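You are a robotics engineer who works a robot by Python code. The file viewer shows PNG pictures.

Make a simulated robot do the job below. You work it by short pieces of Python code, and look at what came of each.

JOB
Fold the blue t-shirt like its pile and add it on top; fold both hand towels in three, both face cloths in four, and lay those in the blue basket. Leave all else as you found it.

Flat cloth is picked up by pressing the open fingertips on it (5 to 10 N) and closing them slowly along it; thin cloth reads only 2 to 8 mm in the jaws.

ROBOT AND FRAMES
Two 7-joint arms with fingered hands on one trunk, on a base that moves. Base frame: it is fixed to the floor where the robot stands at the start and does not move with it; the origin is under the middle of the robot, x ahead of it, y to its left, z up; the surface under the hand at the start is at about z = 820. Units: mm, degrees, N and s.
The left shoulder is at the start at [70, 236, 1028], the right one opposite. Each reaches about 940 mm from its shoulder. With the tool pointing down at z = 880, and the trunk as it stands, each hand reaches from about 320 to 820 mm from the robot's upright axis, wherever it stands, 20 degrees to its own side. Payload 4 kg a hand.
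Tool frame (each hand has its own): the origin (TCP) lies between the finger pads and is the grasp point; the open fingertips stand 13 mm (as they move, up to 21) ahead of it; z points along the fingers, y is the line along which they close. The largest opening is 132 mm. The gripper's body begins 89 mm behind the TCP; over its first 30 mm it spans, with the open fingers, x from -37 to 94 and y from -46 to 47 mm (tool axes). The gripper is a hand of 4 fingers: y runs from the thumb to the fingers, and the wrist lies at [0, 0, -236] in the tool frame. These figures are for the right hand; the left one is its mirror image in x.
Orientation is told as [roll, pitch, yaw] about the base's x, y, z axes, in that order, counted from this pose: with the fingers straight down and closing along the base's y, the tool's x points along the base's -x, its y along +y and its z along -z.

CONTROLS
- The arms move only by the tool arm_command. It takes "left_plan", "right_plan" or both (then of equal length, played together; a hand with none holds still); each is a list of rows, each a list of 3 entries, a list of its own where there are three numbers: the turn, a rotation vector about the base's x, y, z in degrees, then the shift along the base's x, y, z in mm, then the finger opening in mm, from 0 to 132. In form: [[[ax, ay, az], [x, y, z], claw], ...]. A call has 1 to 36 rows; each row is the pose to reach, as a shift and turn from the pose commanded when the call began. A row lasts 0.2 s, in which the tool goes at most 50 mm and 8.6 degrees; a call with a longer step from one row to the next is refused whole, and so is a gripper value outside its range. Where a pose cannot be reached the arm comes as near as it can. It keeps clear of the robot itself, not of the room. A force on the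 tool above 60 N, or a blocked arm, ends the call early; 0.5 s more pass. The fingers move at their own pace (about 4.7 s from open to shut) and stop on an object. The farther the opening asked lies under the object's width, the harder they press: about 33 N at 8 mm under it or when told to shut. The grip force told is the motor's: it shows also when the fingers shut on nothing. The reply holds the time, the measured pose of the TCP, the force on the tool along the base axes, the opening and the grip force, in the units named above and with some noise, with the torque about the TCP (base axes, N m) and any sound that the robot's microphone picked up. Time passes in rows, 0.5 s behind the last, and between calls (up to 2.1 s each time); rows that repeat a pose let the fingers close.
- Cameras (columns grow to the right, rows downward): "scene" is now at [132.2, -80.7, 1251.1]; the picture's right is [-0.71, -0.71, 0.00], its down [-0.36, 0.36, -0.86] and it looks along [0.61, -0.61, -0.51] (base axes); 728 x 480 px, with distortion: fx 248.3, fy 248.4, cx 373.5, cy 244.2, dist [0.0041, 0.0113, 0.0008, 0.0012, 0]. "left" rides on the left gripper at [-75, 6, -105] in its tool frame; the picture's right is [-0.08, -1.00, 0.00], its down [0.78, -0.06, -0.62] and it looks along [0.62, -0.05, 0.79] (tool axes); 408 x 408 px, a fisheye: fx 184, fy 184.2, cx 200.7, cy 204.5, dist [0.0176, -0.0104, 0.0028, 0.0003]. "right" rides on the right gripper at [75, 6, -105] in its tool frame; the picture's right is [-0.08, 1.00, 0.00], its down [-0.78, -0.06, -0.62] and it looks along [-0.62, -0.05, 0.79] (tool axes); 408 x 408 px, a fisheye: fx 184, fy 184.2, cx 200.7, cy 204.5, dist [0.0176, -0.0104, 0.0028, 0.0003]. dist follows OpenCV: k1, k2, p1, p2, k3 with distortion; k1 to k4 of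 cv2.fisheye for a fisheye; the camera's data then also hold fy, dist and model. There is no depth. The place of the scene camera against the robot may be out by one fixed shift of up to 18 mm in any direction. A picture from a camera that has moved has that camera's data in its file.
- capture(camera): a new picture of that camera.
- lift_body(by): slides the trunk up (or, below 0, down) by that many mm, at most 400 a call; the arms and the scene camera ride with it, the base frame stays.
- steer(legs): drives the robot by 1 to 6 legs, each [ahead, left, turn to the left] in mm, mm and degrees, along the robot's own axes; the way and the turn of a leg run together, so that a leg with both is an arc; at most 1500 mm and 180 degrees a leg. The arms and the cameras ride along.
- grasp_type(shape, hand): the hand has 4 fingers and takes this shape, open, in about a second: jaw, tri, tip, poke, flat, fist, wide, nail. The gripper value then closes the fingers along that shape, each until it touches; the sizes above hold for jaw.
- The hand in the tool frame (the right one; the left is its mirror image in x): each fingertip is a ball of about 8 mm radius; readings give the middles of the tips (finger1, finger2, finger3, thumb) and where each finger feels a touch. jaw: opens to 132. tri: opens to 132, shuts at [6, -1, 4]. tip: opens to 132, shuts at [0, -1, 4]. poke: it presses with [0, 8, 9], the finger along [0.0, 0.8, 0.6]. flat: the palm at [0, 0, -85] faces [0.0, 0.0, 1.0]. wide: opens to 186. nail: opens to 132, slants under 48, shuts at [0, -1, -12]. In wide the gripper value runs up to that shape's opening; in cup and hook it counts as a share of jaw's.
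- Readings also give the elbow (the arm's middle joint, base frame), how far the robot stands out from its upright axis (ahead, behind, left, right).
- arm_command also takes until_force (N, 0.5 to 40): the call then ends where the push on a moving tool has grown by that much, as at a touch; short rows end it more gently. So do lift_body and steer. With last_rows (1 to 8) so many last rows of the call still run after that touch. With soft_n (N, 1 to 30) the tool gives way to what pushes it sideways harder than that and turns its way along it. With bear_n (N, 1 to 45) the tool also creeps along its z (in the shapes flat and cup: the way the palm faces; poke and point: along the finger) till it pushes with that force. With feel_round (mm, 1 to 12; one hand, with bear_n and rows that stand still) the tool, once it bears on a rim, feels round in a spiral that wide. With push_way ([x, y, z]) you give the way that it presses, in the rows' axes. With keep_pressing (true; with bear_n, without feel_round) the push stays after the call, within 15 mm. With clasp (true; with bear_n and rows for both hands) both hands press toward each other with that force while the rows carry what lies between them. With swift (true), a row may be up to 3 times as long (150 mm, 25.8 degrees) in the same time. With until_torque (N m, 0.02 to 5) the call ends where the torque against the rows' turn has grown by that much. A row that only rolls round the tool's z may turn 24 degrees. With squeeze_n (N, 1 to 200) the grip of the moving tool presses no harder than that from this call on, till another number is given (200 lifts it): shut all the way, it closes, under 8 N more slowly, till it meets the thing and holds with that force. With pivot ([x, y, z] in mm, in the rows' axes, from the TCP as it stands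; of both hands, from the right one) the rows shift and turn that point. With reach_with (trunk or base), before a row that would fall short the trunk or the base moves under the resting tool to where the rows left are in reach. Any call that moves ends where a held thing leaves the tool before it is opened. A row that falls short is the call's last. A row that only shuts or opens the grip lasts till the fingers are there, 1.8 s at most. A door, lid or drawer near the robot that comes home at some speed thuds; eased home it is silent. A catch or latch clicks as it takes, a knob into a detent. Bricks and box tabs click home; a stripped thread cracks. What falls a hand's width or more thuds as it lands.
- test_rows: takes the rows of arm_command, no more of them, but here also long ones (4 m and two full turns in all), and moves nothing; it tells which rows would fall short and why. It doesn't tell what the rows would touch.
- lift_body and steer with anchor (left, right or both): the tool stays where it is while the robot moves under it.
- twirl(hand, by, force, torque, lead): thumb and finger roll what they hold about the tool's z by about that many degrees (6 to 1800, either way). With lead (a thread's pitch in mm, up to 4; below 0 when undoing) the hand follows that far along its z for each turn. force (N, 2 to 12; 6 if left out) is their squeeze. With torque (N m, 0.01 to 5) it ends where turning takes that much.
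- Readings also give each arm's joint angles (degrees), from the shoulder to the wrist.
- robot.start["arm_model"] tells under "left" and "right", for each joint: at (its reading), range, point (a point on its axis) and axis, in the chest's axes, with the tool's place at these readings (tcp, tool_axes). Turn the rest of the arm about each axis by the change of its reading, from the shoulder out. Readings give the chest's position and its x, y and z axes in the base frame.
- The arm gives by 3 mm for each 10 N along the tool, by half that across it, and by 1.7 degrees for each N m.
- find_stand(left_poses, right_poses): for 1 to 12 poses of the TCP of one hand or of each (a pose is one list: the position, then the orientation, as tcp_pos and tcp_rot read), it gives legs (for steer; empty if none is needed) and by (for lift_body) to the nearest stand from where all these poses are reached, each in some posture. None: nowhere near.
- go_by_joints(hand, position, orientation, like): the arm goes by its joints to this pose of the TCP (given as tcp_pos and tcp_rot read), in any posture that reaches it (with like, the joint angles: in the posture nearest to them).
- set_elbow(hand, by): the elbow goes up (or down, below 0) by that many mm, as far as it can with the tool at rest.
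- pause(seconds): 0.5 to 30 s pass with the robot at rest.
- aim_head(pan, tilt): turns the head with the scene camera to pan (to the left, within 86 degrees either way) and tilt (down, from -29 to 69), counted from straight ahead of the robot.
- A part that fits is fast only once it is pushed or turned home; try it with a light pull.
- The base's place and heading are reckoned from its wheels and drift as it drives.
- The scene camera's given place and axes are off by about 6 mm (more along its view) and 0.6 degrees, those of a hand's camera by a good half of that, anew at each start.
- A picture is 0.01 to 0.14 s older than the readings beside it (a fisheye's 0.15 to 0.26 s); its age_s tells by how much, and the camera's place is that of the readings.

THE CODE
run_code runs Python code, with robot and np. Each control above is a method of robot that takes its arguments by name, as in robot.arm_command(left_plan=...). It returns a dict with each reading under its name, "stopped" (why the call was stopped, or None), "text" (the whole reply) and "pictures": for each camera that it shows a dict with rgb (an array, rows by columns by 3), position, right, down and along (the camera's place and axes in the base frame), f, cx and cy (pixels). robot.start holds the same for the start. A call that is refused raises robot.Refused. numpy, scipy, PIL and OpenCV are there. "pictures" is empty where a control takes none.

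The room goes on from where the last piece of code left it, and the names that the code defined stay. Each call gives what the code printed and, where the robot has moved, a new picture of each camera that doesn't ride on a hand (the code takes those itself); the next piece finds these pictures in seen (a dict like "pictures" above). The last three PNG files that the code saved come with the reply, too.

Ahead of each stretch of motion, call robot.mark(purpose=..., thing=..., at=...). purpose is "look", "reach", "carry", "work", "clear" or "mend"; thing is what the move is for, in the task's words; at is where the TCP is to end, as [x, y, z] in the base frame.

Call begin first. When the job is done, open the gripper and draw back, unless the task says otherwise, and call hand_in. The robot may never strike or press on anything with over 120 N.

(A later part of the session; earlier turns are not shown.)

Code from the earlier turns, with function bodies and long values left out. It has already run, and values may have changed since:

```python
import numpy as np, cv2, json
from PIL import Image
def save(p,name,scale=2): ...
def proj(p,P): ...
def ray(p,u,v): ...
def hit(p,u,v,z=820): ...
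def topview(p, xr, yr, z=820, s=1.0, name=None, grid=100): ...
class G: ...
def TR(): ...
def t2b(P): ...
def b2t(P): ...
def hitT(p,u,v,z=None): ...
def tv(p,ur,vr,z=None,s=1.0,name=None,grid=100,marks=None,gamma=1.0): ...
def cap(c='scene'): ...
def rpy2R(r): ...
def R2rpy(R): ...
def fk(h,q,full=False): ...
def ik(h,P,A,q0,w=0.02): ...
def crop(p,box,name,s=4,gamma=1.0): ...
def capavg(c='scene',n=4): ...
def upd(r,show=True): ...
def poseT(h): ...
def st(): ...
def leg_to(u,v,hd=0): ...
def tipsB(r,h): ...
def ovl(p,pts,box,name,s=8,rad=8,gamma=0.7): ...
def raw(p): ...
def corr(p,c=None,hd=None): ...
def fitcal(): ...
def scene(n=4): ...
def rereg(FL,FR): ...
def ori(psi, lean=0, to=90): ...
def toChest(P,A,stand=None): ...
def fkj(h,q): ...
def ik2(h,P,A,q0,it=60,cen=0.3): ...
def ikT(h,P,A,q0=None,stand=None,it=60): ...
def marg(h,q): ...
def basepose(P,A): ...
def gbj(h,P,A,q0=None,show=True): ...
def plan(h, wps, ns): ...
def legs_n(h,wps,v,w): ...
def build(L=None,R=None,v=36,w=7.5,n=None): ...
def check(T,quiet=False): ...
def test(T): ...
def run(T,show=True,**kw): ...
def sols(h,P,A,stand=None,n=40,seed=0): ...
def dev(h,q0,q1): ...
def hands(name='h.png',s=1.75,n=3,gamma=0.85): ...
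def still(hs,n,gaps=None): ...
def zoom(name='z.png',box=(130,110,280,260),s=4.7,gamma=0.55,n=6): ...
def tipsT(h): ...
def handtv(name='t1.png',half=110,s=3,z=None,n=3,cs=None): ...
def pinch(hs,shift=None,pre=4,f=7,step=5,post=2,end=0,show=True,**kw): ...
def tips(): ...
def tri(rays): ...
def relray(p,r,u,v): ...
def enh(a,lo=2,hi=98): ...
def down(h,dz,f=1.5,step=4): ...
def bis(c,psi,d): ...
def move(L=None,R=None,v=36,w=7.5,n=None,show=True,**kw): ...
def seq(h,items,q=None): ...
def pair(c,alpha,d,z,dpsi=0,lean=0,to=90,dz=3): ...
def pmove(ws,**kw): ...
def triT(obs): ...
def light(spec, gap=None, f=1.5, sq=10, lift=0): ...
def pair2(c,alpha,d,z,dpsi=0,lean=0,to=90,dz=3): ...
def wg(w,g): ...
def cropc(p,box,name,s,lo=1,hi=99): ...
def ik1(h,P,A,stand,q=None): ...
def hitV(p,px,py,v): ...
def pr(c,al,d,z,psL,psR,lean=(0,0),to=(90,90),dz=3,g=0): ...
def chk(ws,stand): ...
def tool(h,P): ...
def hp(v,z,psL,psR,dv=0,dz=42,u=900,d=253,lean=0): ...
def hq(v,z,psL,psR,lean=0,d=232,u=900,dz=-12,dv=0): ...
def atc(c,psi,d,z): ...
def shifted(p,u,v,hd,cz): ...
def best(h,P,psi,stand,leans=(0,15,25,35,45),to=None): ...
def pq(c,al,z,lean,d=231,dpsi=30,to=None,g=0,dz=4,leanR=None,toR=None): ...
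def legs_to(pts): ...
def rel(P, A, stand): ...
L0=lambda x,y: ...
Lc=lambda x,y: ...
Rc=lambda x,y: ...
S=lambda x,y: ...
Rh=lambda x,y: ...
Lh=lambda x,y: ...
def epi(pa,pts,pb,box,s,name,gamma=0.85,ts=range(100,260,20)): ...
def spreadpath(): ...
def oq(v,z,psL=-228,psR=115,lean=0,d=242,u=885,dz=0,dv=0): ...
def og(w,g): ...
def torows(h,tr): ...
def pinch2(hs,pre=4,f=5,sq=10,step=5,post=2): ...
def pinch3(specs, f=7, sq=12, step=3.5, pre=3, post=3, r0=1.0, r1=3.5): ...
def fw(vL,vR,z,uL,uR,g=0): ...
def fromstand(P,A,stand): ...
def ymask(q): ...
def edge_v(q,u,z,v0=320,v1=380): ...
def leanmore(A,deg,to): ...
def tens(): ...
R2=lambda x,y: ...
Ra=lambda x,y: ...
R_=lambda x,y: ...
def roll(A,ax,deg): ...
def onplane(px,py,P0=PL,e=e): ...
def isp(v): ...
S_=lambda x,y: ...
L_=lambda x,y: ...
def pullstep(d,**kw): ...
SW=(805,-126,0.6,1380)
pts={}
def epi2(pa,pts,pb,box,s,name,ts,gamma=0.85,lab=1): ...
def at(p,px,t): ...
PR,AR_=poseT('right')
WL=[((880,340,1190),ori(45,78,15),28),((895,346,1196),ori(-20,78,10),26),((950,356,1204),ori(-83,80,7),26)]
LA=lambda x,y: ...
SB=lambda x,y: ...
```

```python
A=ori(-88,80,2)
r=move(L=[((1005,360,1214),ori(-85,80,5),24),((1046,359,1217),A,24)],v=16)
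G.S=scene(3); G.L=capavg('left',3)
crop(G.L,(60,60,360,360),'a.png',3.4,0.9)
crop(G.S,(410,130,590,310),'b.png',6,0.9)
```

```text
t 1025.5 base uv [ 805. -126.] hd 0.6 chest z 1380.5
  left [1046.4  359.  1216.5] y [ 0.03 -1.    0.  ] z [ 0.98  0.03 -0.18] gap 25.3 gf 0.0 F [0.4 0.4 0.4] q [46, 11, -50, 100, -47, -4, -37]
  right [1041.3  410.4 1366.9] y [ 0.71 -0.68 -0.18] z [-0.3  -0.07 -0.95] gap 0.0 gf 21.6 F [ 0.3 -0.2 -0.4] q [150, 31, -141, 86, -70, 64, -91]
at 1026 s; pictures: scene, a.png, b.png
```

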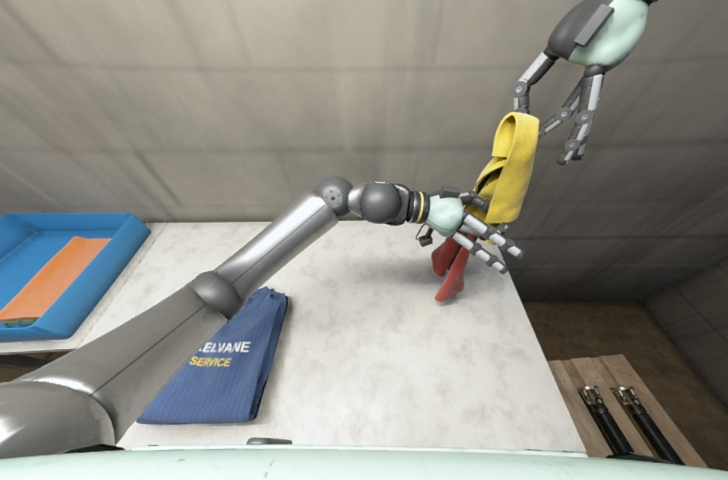

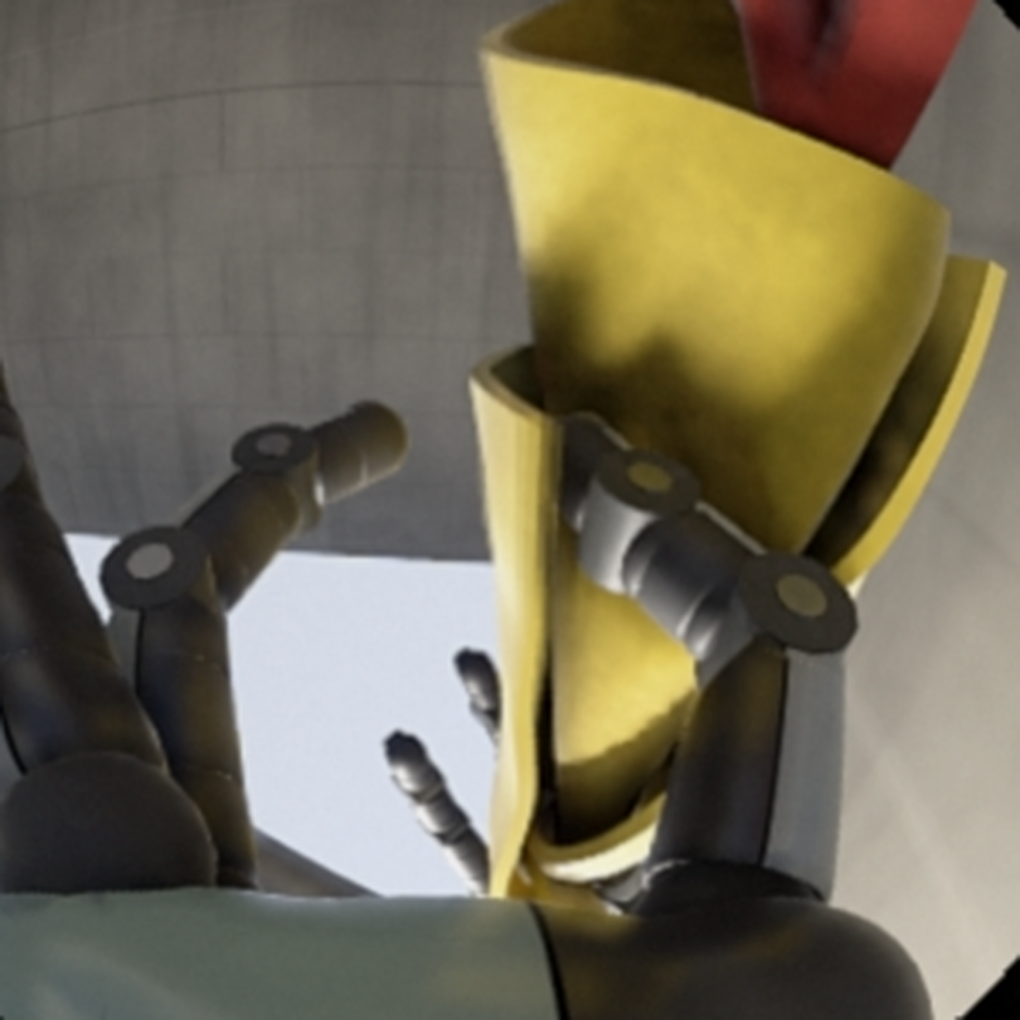

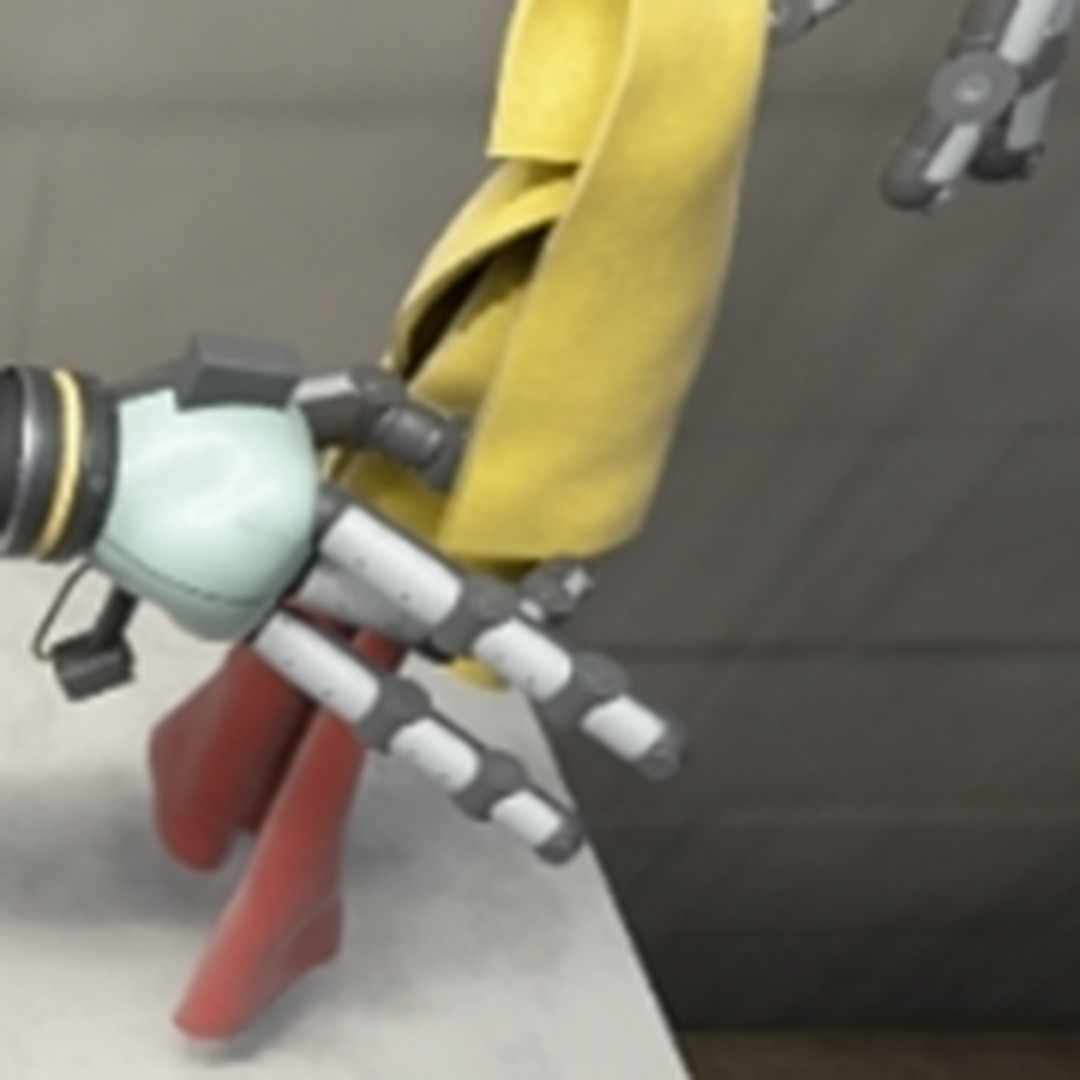

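```python
SB=lambda x,y:(410+x/6-.5,130+y/6-.5)
P,e=triT([(G.L,*LA(553,422)),(G.S,*SB(437,553))]); print(P,e,tool('left',P))
PL,AL_=poseT('left')
tgt=np.array([P[0]+13,366,P[2]+17]); print(tgt)
r=move(L=[(tgt,AL_,0),(tgt,AL_,0)],n=[6,3],squeeze_n=20)
G.S=scene(3); G.L=capavg('left',3)
crop(G.L,(60,60,360,360),'a.png',3.4,0.9)
crop(G.S,(410,130,590,310),'b.png',6,0.9)
```

```text
[1028.  367. 1197.] [1.9, 1.9] [-22.  -9. -14.]
[1041.  366. 1214.]
t 1030.4 base uv [ 805. -126.] hd 0.6 chest z 1380.5
  left [1040.8  366.6 1213.8] y [ 0.03 -1.    0.  ] z [ 0.98  0.03 -0.18] gap 8.8 gf 19.7 F [0.5 0.5 0.1] q [46, 12, -49, 99, -47, -2, -38]
  right [1040.9  409.9 1366.8] y [ 0.71 -0.68 -0.18] z [-0.3  -0.07 -0.95] gap 0.0 gf 21.9 F [ 0.5 -0.5 -0.5] q [150, 31, -141, 86, -70, 64, -91]
at 1031 s; pictures: scene, a.png, b.png
```

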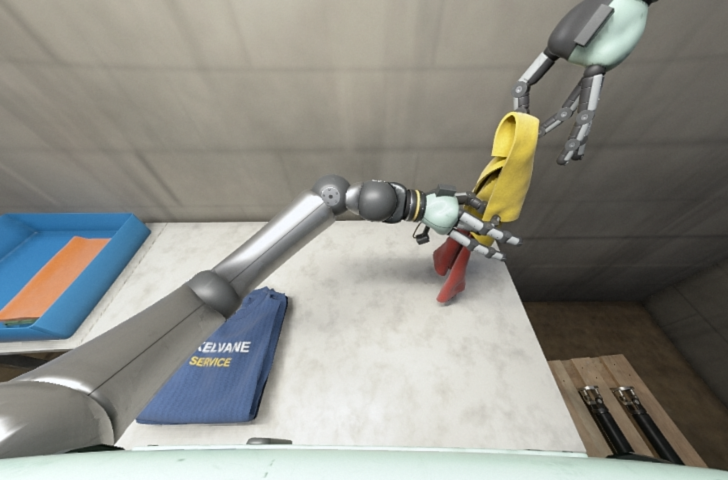

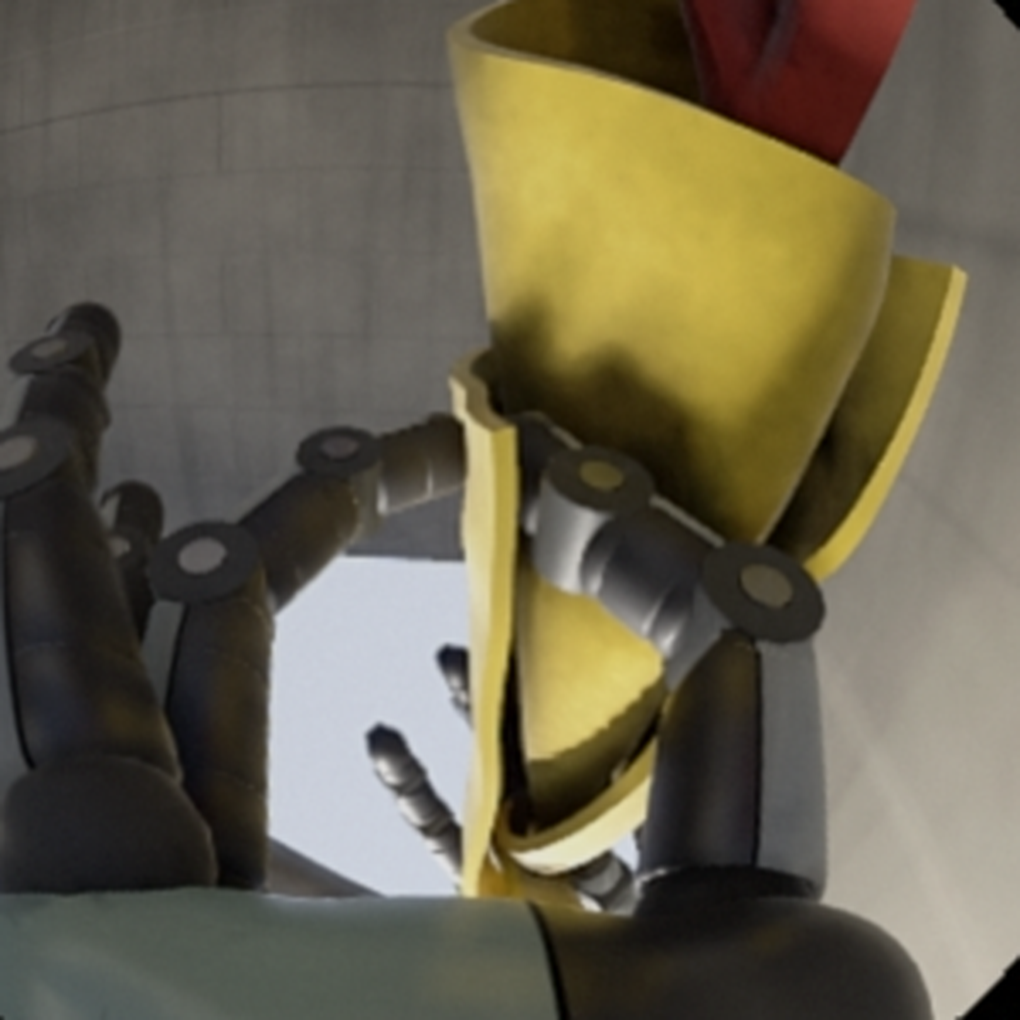

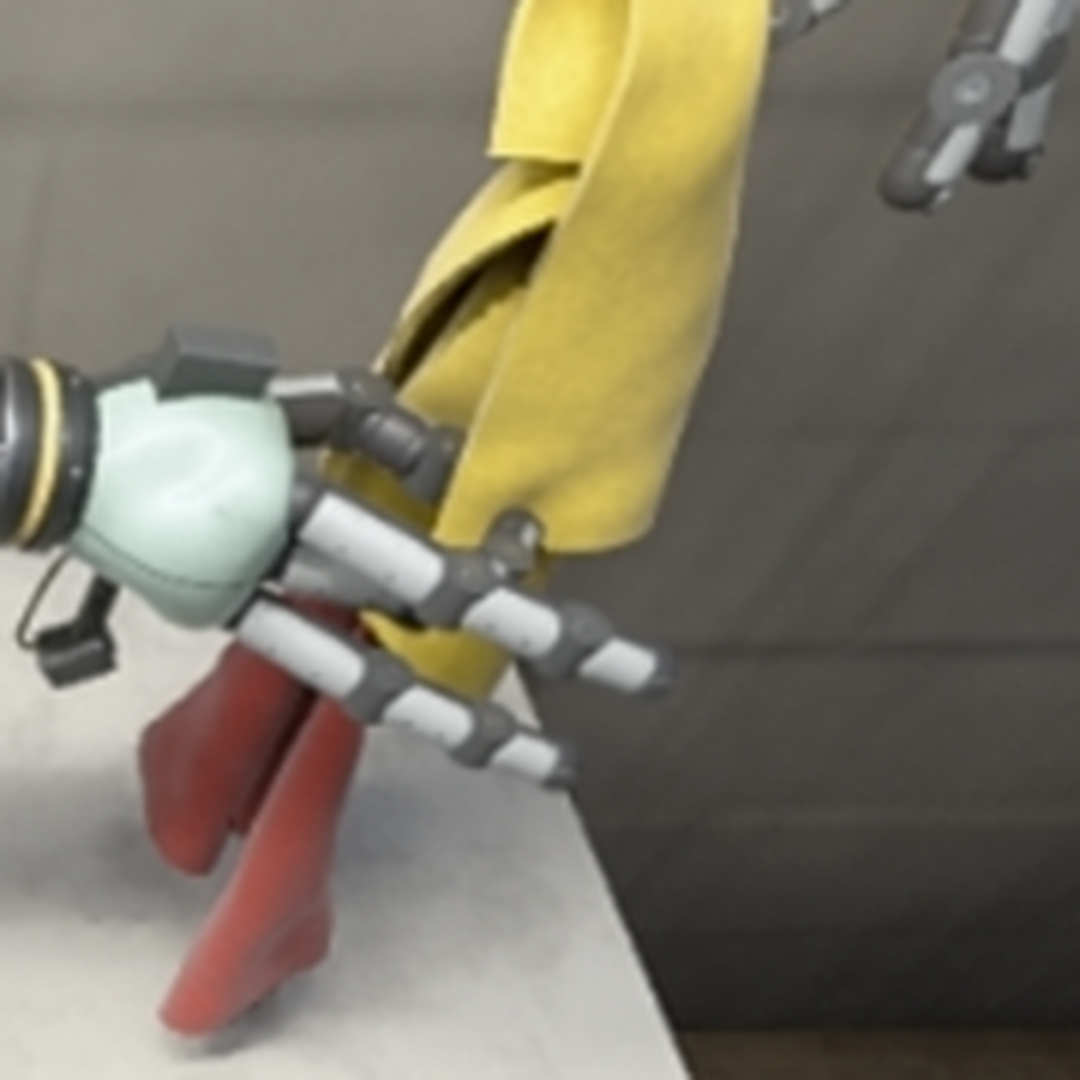

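```python
PL,AL_=poseT('left'); PR,AR_=poseT('right')
WL=[((985,362,1250),ori(-88,62,2),0),((925,372,1315),ori(-88,45,2),0),((895,385,1375),ori(-88,32,2),0)]
seq('left',[(SW,w[0],w[1]) for w in WL])
WR=[((1075,415,1385),leanmore(AR_,8,190),40),((1130,400,1320),ori(295,40,185),36),((1130,390,1200),ori(270,62,180),28)]
seq('right',[(SW,w[0],w[1]) for w in WR])
```

```text
left (805, -126, 0.6, 1380) (985, 362, 1250) err 0 0 m 32 [72, 22, -63, 105, -52, 1, -12]
   left (805, -126, 0.6, 1380) (925, 372, 1315) err 0 0 m 30 [105, 25, -82, 102, -54, 20, 3]
   left (805, -126, 0.6, 1380) (895, 385, 1375) err 0 0 m 31 [128, 18, -99, 91, -53, 41, 5]
   right (805, -126, 0.6, 1380) (1075, 415, 1385) err 0 0 m 1 [148, 32, -146, 76, -77, 73, -106]
   right (805, -126, 0.6, 1380) (1130, 400, 1320) err 0 0 m 8 [142, 53, -138, 81, -76, 67, -88]
   right (805, -126, 0.6, 1380) (1130, 390, 1200) err 0 0 m 27 [109, 73, -116, 85, -57, 66, -61]
at 1031 s; pictures: none, as the robot has not moved
```

```python
robot.mark(purpose='reach',thing='yellow face cloth second corner',at=t2b((1110,390,1200)).tolist())
r=move(L=WL,R=[(PR,AR_,0),(PR+[5,0,-5],AR_,0),(PR+[8,-5,-12],AR_,0)],v=28,show=False)
PL,AL_=poseT('left'); PR,AR_=poseT('right')
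WR=[(PR,AR_,30),(PR-AR_[:,2]*30+[25,0,0],leanmore(AR_,6,170),42),((1140,400,1320),ori(295,40,185),36),((1125,390,1200),ori(270,62,180),28)]
r=move(R=WR,v=32,n=[5,3,1,1])
robot.pause(seconds=0.8)
G.S=scene(4); crop(G.S,(330,60,630,360),'b.png',3.6,0.9); hands()
```

```text
t 1039.9 base uv [ 805. -126.] hd 0.6 chest z 1379.3
  left [ 896.   384.2 1375.2] y [ 0.04 -1.    0.  ] z [ 0.53  0.02 -0.85] gap 8.8 gf 20.5 F [ 0.2  0.2 -0.4] q [111, 16, -72, 86, -81, 26, -6]
  right [1124.9  391.1 1198.8] y [-0. -1. -0.] z [-0.88  0.   -0.47] gap 28.6 gf 0.1 F [ 0.6 -0.3  0. ] q [113, 73, -121, 88, -52, 65, -56]
at 1041 s; pictures: scene, b.png, h.png
```

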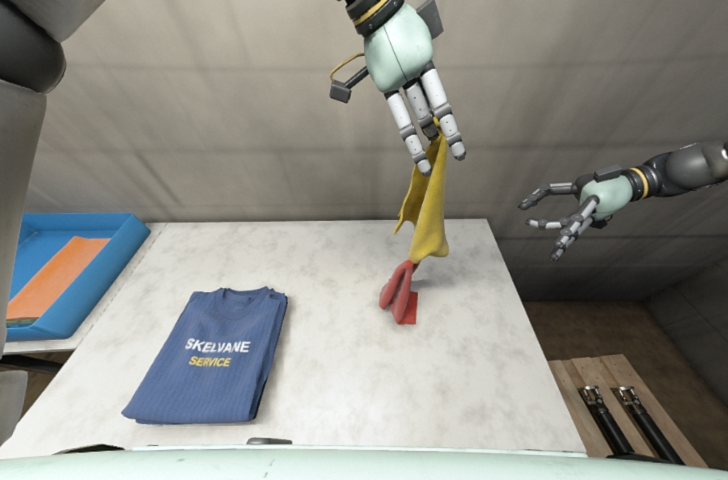

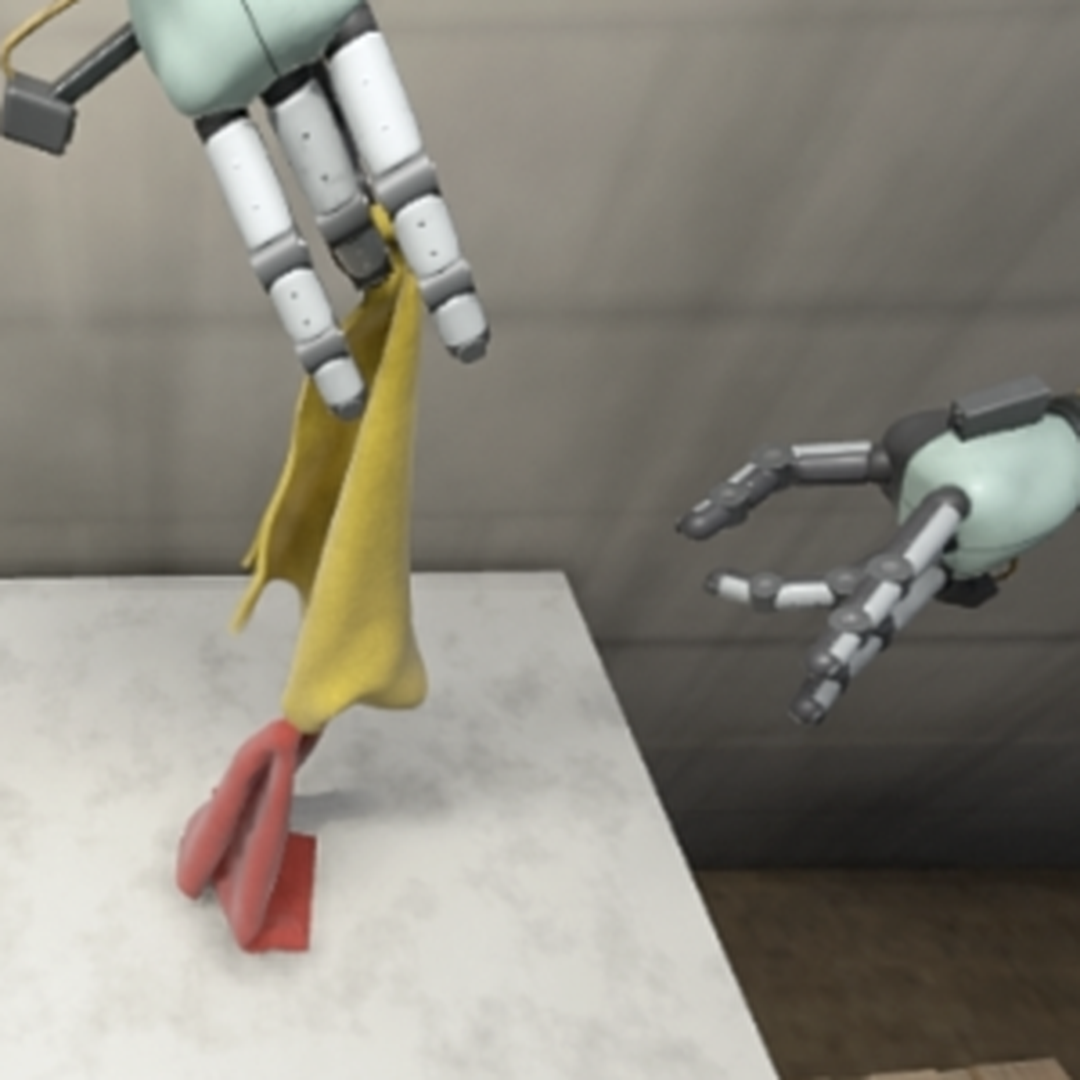

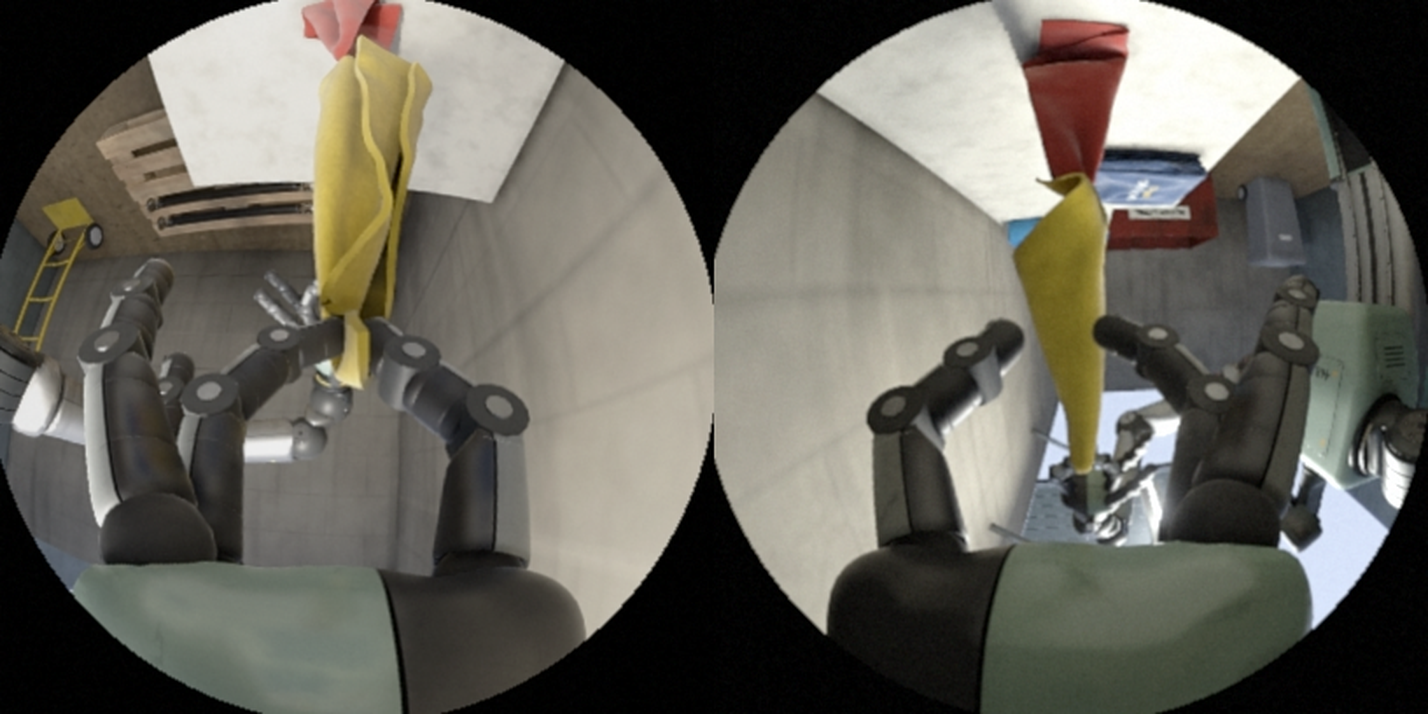

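```python
WL=[((900,385,1378),ori(-160,26,2),0),((905,385,1380),ori(-232,22,2),0)]
seq('left',[(SW,w[0],w[1]) for w in WL])
r=move(L=WL,w=7.5)
robot.pause(seconds=0.8)
G.S=scene(4); crop(G.S,(330,100,590,340),'b.png',4.2,0.9); hands()
```

```text
left (805, -126, 0.6, 1380) (900, 385, 1378) err 0 0 m 29 [133, 12, -104, 86, -55, 46, -67]
   left (805, -126, 0.6, 1380) (905, 385, 1380) err 0 0 m 29 [141, 7, -115, 84, -45, 53, -133]
t 1045.9 base uv [ 805. -126.] hd 0.6 chest z 1379.7
  left [ 904.9  384.6 1380.3] y [-0.57  0.79 -0.22] z [ 0.38  0.01 -0.93] gap 8.4 gf 20.1 F [ 0.1 -0.1 -0.3] q [140, 8, -112, 85, -48, 52, -135]
  right [1124.6  391.  1199. ] y [-0. -1. -0.] z [-0.88  0.   -0.47] gap 28.6 gf 0.0 F [ 0.4 -0.5  0.2] q [113, 73, -121, 88, -52, 65, -56]
at 1047 s; pictures: scene, b.png, h.png
```

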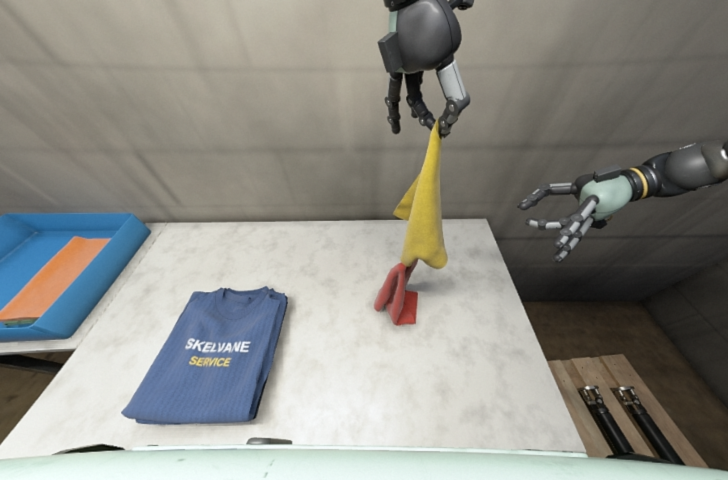

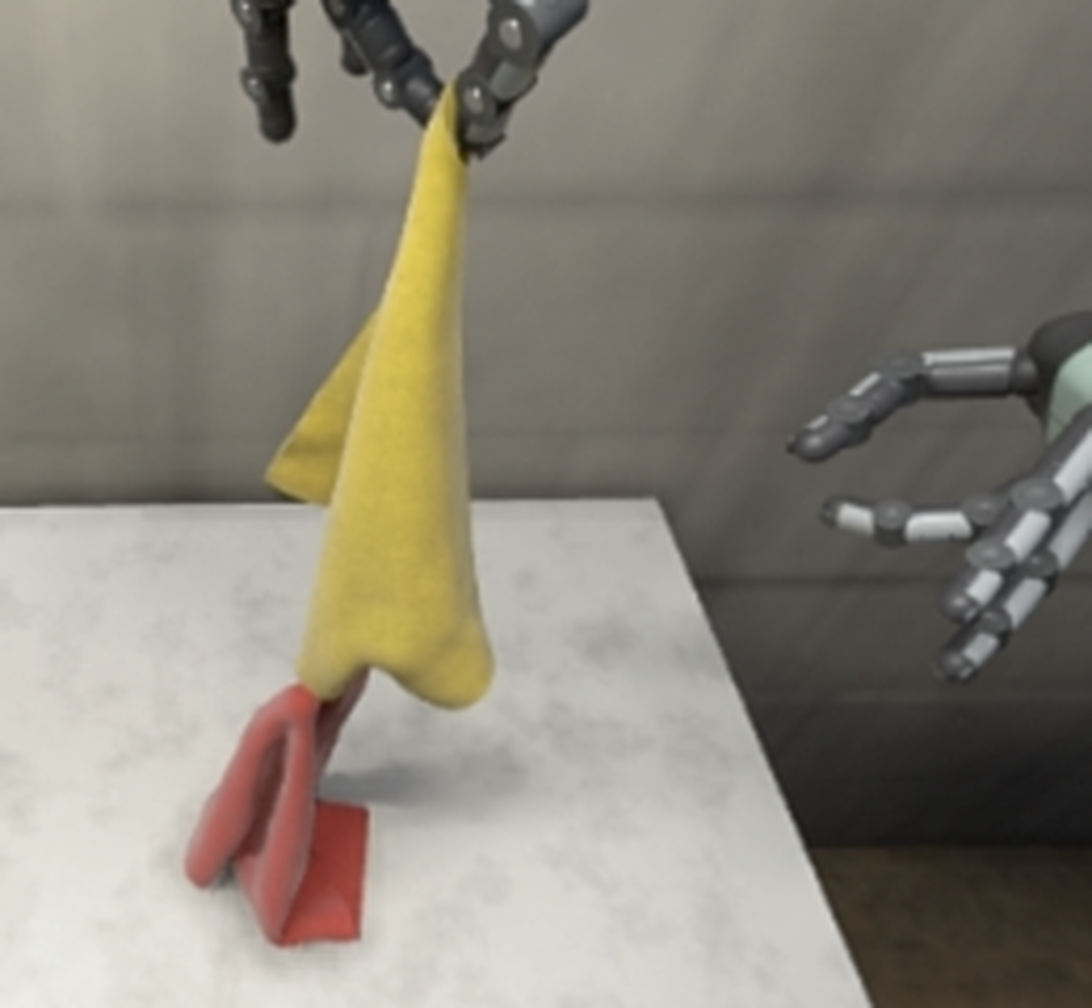

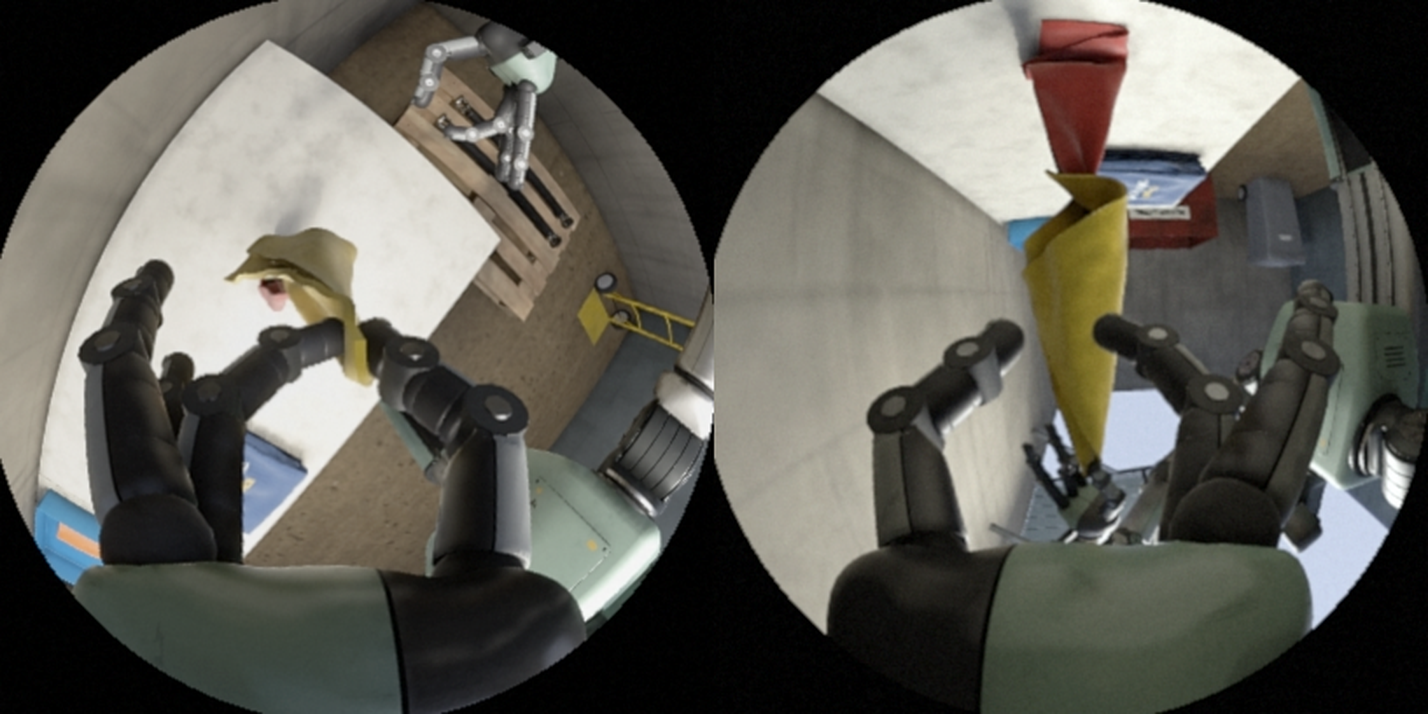

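```python
WL=[((905,385,1490),ori(-232,26,10),0)]
seq('left',[(SW,w[0],w[1]) for w in WL])
r=move(L=WL,v=14)
ims=[]
for k in range(6):
    p=scene(1); ims.append(np.array(Image.fromarray(p['rgb']).crop((350,40,490,340)).resize((280,600),Image.LANCZOS)))
    if k<5: robot.pause(seconds=0.5)
Image.fromarray(np.hstack(ims)).save('b.png'); hands()
```

```text
left (805, -126, 0.6, 1380) (905, 385, 1490) err 0 0 m 22 [148, 6, -114, 74, -47, 63, -136]
t 1049.3 base uv [ 805. -126.] hd 0.6 chest z 1379.7
  left [ 904.1  385.2 1489.9] y [-0.56  0.8  -0.21] z [ 0.43  0.07 -0.9 ] gap 8.4 gf 19.8 F [ 0.1  0.3 -0.4] q [148, 7, -113, 75, -50, 62, -138]
  right [1124.5  390.8 1199.1] y [ 0. -1. -0.] z [-0.88  0.   -0.47] gap 28.6 gf 0.0 F [ 0.5 -0.4  0.2] q [113, 73, -121, 88, -52, 65, -56]
at 1053 s; pictures: scene, b.png, h.png
```

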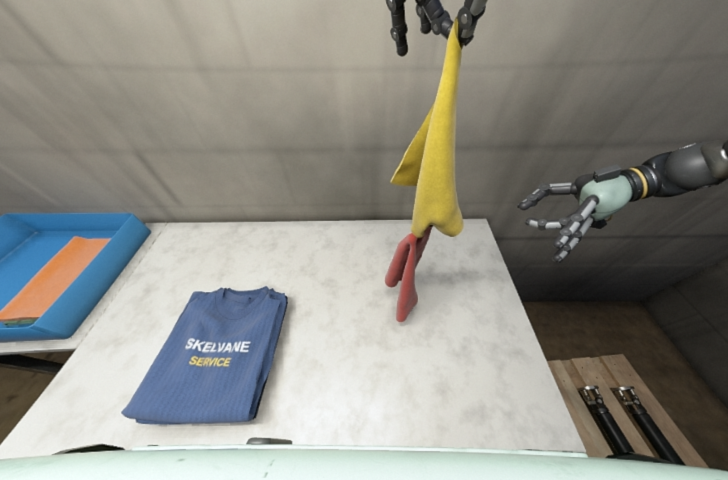

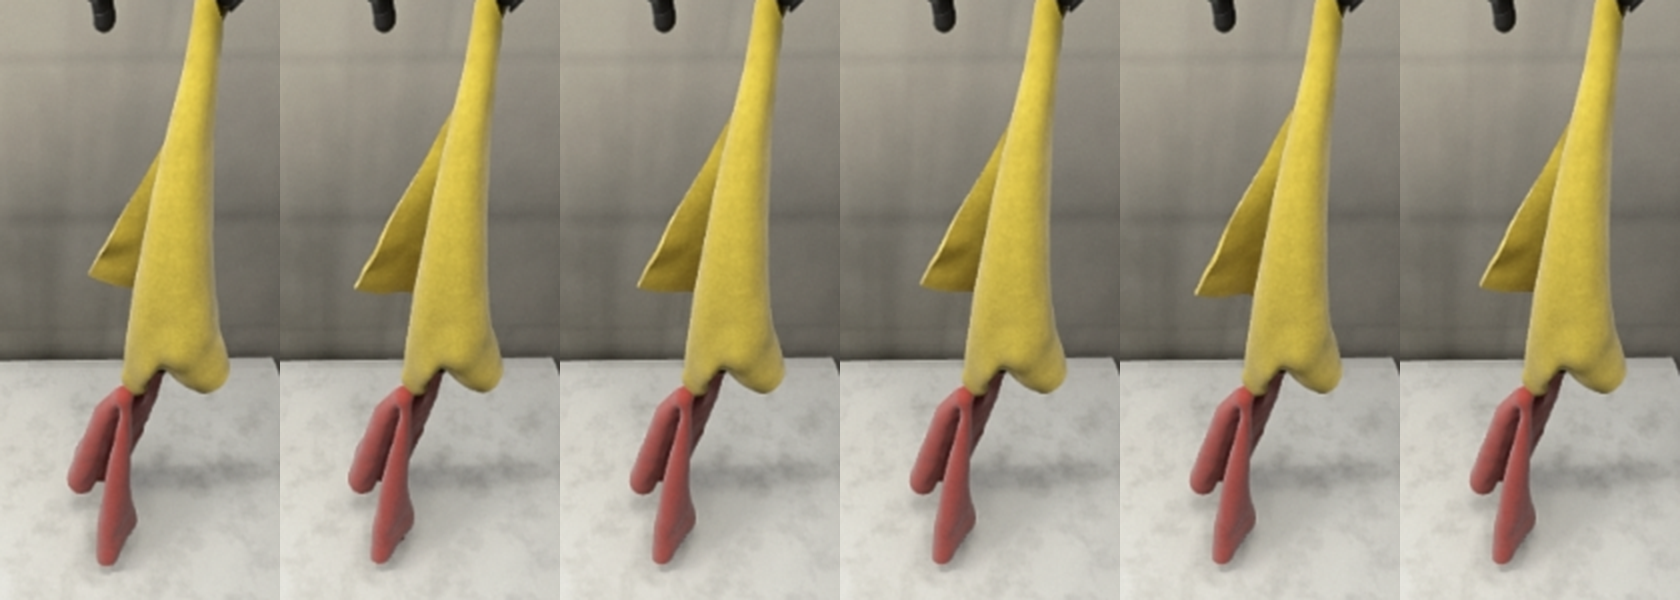

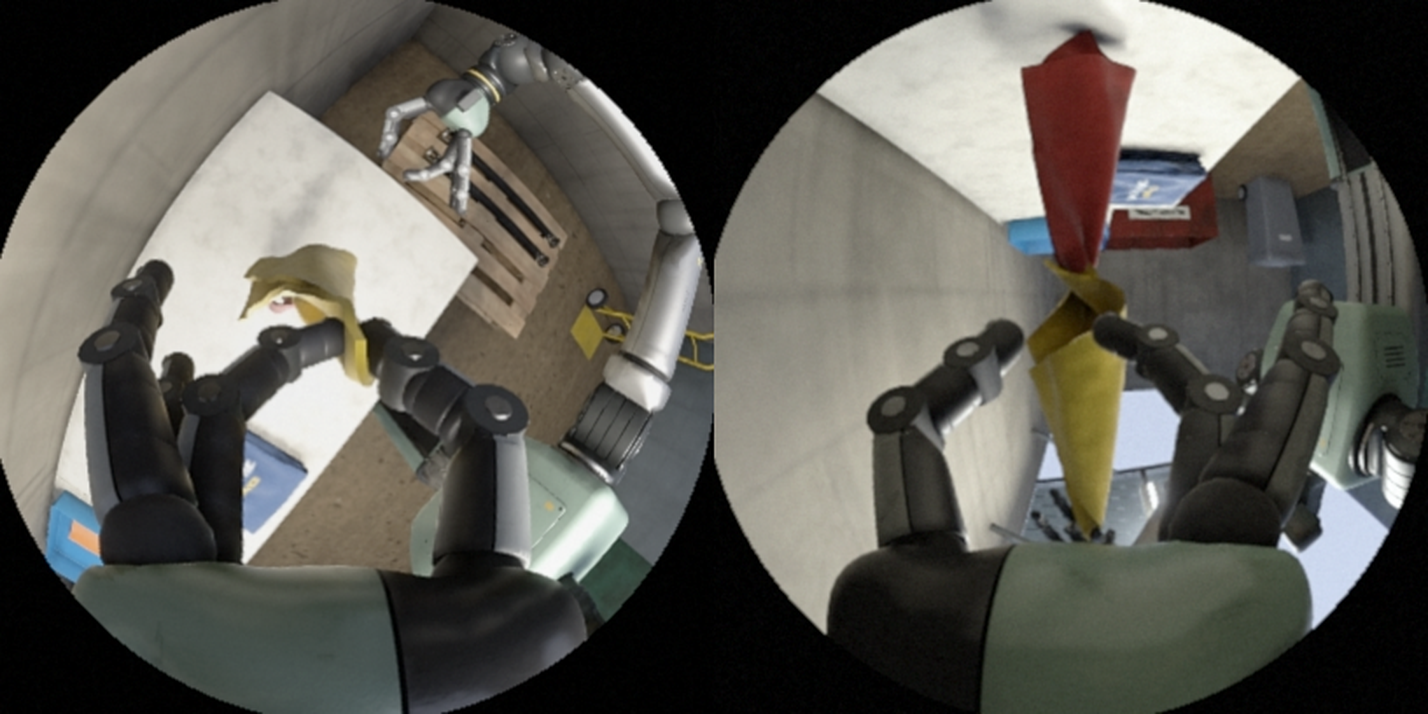

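```python
G.S=scene(6); G.L=capavg('left',6); G.R=capavg('right',6)
crop(G.L,(120,120,240,230),'a.png',9,1.0)
crop(G.S,(370,90,490,260),'b.png',6,0.9)
crop(G.R,(160,130,260,250),'c.png',9,0.7)
```

```text
at 1053 s; pictures: a.png, b.png, c.png
```

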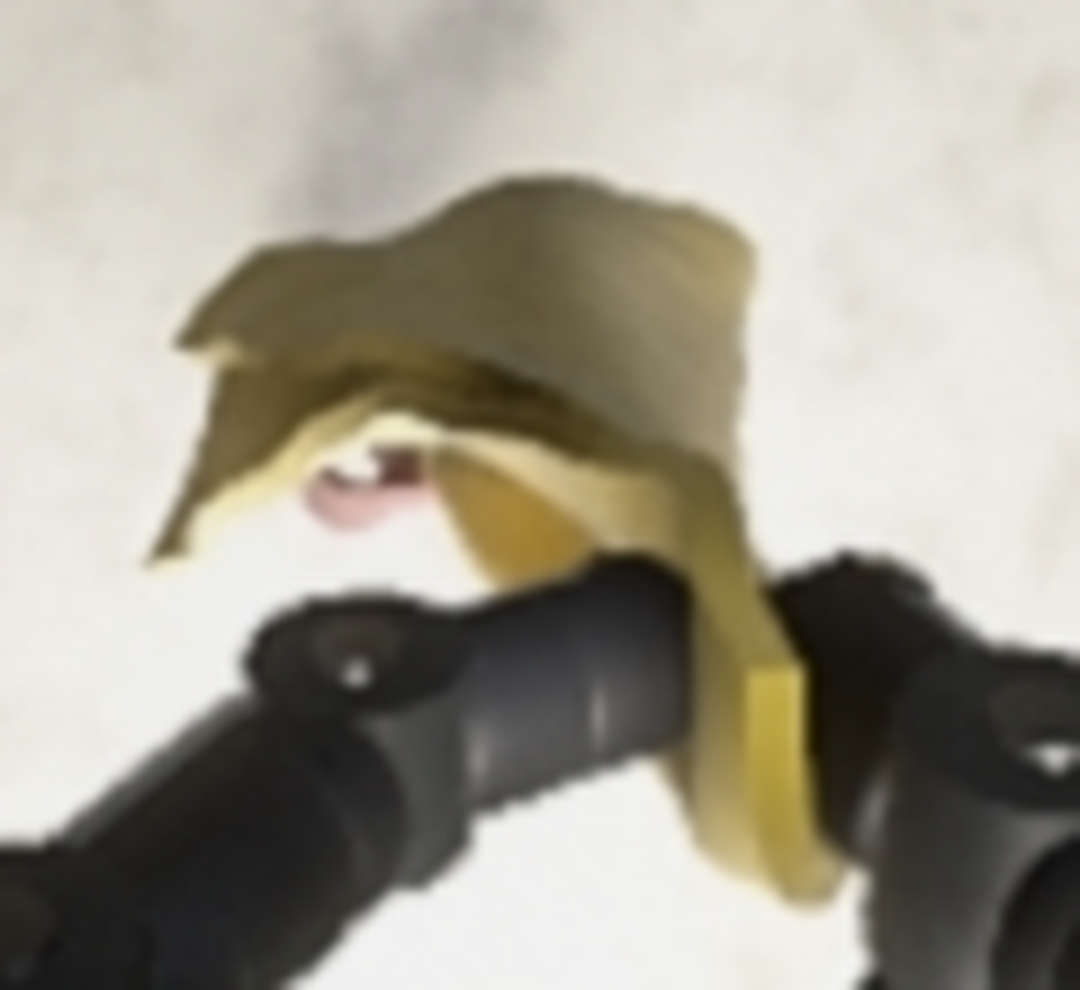

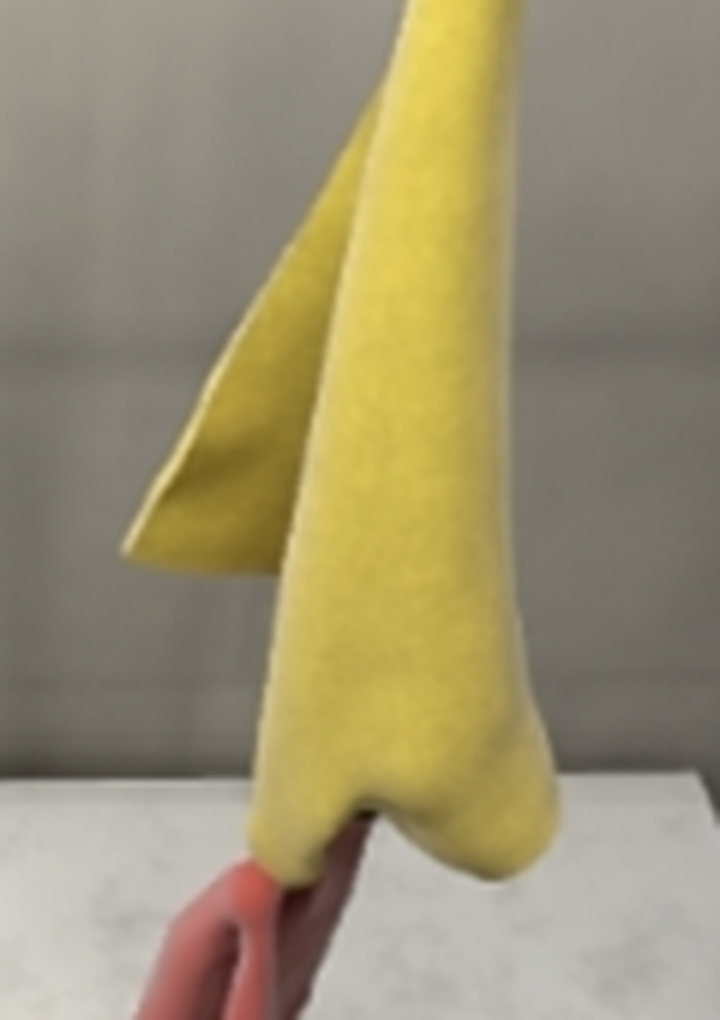

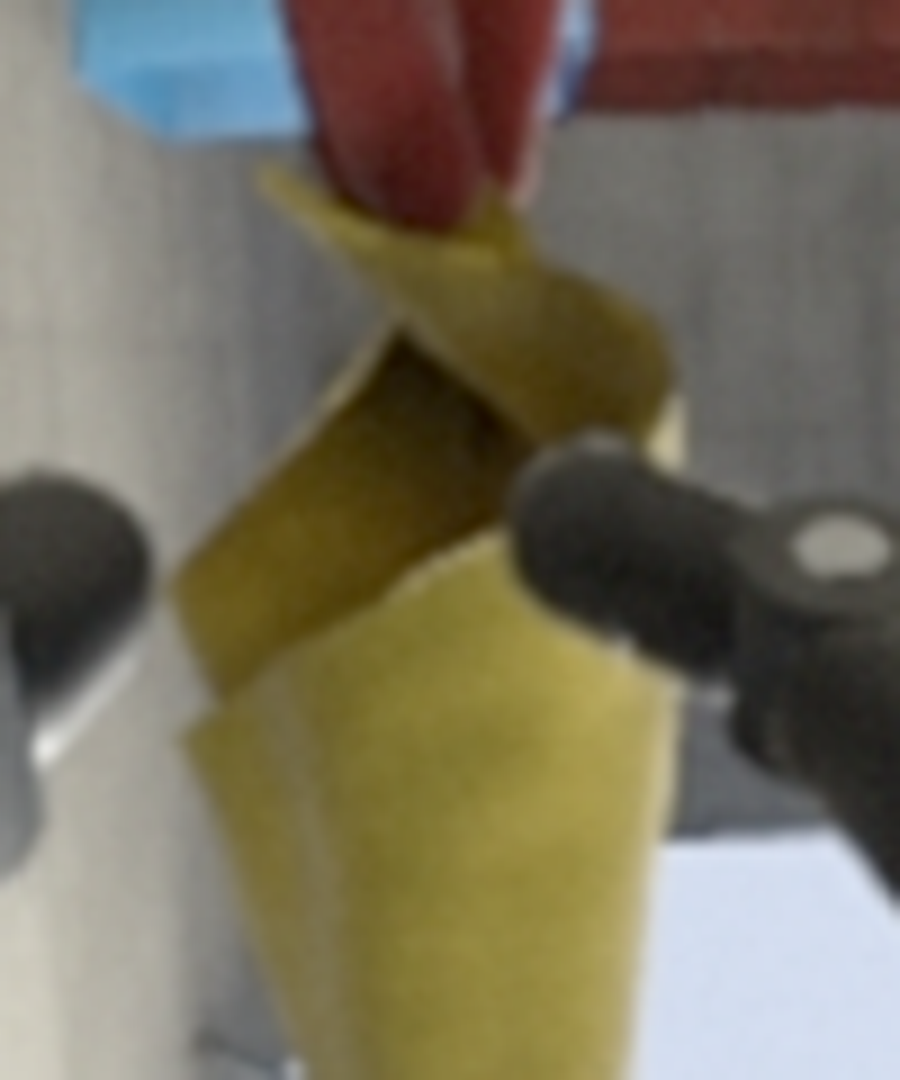

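```python
PL,AL_=poseT('left')
LA=lambda x,y:(120+x/9-.5,120+y/9-.5); SB=lambda x,y:(370+x/6-.5,90+y/6-.5); RC=lambda x,y:(160+x/9-.5,130+y/9-.5)
for nm,obs in [('inner',[(G.L,*LA(148,565)),(G.S,*SB(122,552)),(G.R,*RC(168,588))]),('outer',[(G.L,*LA(175,347)),(G.R,*RC(180,738))]),('knot',[(G.S,*SB(290,885)),(G.R,*RC(495,195))]),('lobe',[(G.S,*SB(510,878)),(G.R,*RC(675,380)),(G.L,*LA(750,250))])]:
    P,e=triT(obs); pts[nm]=P; print(nm,P,np.round(e,1),'dist from pinch',round(np.linalg.norm(P-PL)))
for t in range(280,400,20): print(t,at(G.R,RC(258,170),t),round(np.linalg.norm(at(G.R,RC(258,170),t)-PL)))
```

```text
inner [ 842.  441. 1233.] [14.6  2.5 13.3] dist from pinch 270
outer [ 884.  448. 1261.] [0.8 0.8] dist from pinch 238
knot [ 907.  368. 1145.] [1.5 1.5] dist from pinch 345
lobe [ 983.  347. 1180.] [10.   5.4  8.8] dist from pinch 322
280 [ 976.  411. 1146.] 352
300 [ 956.  413. 1144.] 351
320 [ 936.  415. 1141.] 352
340 [ 916.  417. 1138.] 354
360 [ 897.  419. 1136.] 356
380 [ 877.  421. 1133.] 360
at 1053 s; pictures: none, as the robot has not moved
```

```python
WL=[((905,385,1515),ori(-205,26,10),0),((905,390,1520),ori(-120,26,10),0),((905,400,1520),ori(-40,26,10),0),((905,400,1520),ori(-30,26,10),0)]
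seq('left',[(SW,w[0],w[1]) for w in WL])
r=move(L=WL,w=6,n=[4,1,1,4])
ims=[]
for k in range(5):
    p=scene(1); ims.append(np.array(Image.fromarray(p['rgb']).crop((350,20,520,340)).resize((340,640),Image.LANCZOS)))
    if k<4: robot.pause(seconds=0.5)
Image.fromarray(np.hstack(ims)).save('b.png'); hands(n=1)
```

```text
left (805, -126, 0.6, 1380) (905, 385, 1515) err 0 0 m 21 [149, 3, -114, 68, -52, 67, -114]
   left (805, -126, 0.6, 1380) (905, 390, 1520) err 0 0 m 21 [149, 2, -115, 65, -55, 68, -32]
   left (805, -126, 0.6, 1380) (905, 400, 1520) err 0 0 m 21 [149, 1, -116, 63, -54, 69, 47]
   left (805, -126, 0.6, 1380) (905, 400, 1520) err 0 0 m 21 [149, 1, -117, 64, -51, 70, 60]
t 1061.4 base uv [ 805. -126.] hd 0.6 chest z 1378.8
  left [ 906.3  400.4 1519.1] y [ 0.79 -0.52  0.33] z [ 0.43  0.07 -0.9 ] gap 7.3 gf 19.9 F [ 0.2  0.1 -0.5] q [146, -1, -110, 57, -71, 66, 43]
  right [1124.7  391.2 1198.9] y [ 0. -1. -0.] z [-0.88  0.   -0.47] gap 28.6 gf 0.1 F [ 0.5 -0.5  0. ] q [114, 73, -121, 88, -52, 65, -56]
at 1064 s; pictures: scene, b.png, h.png
```

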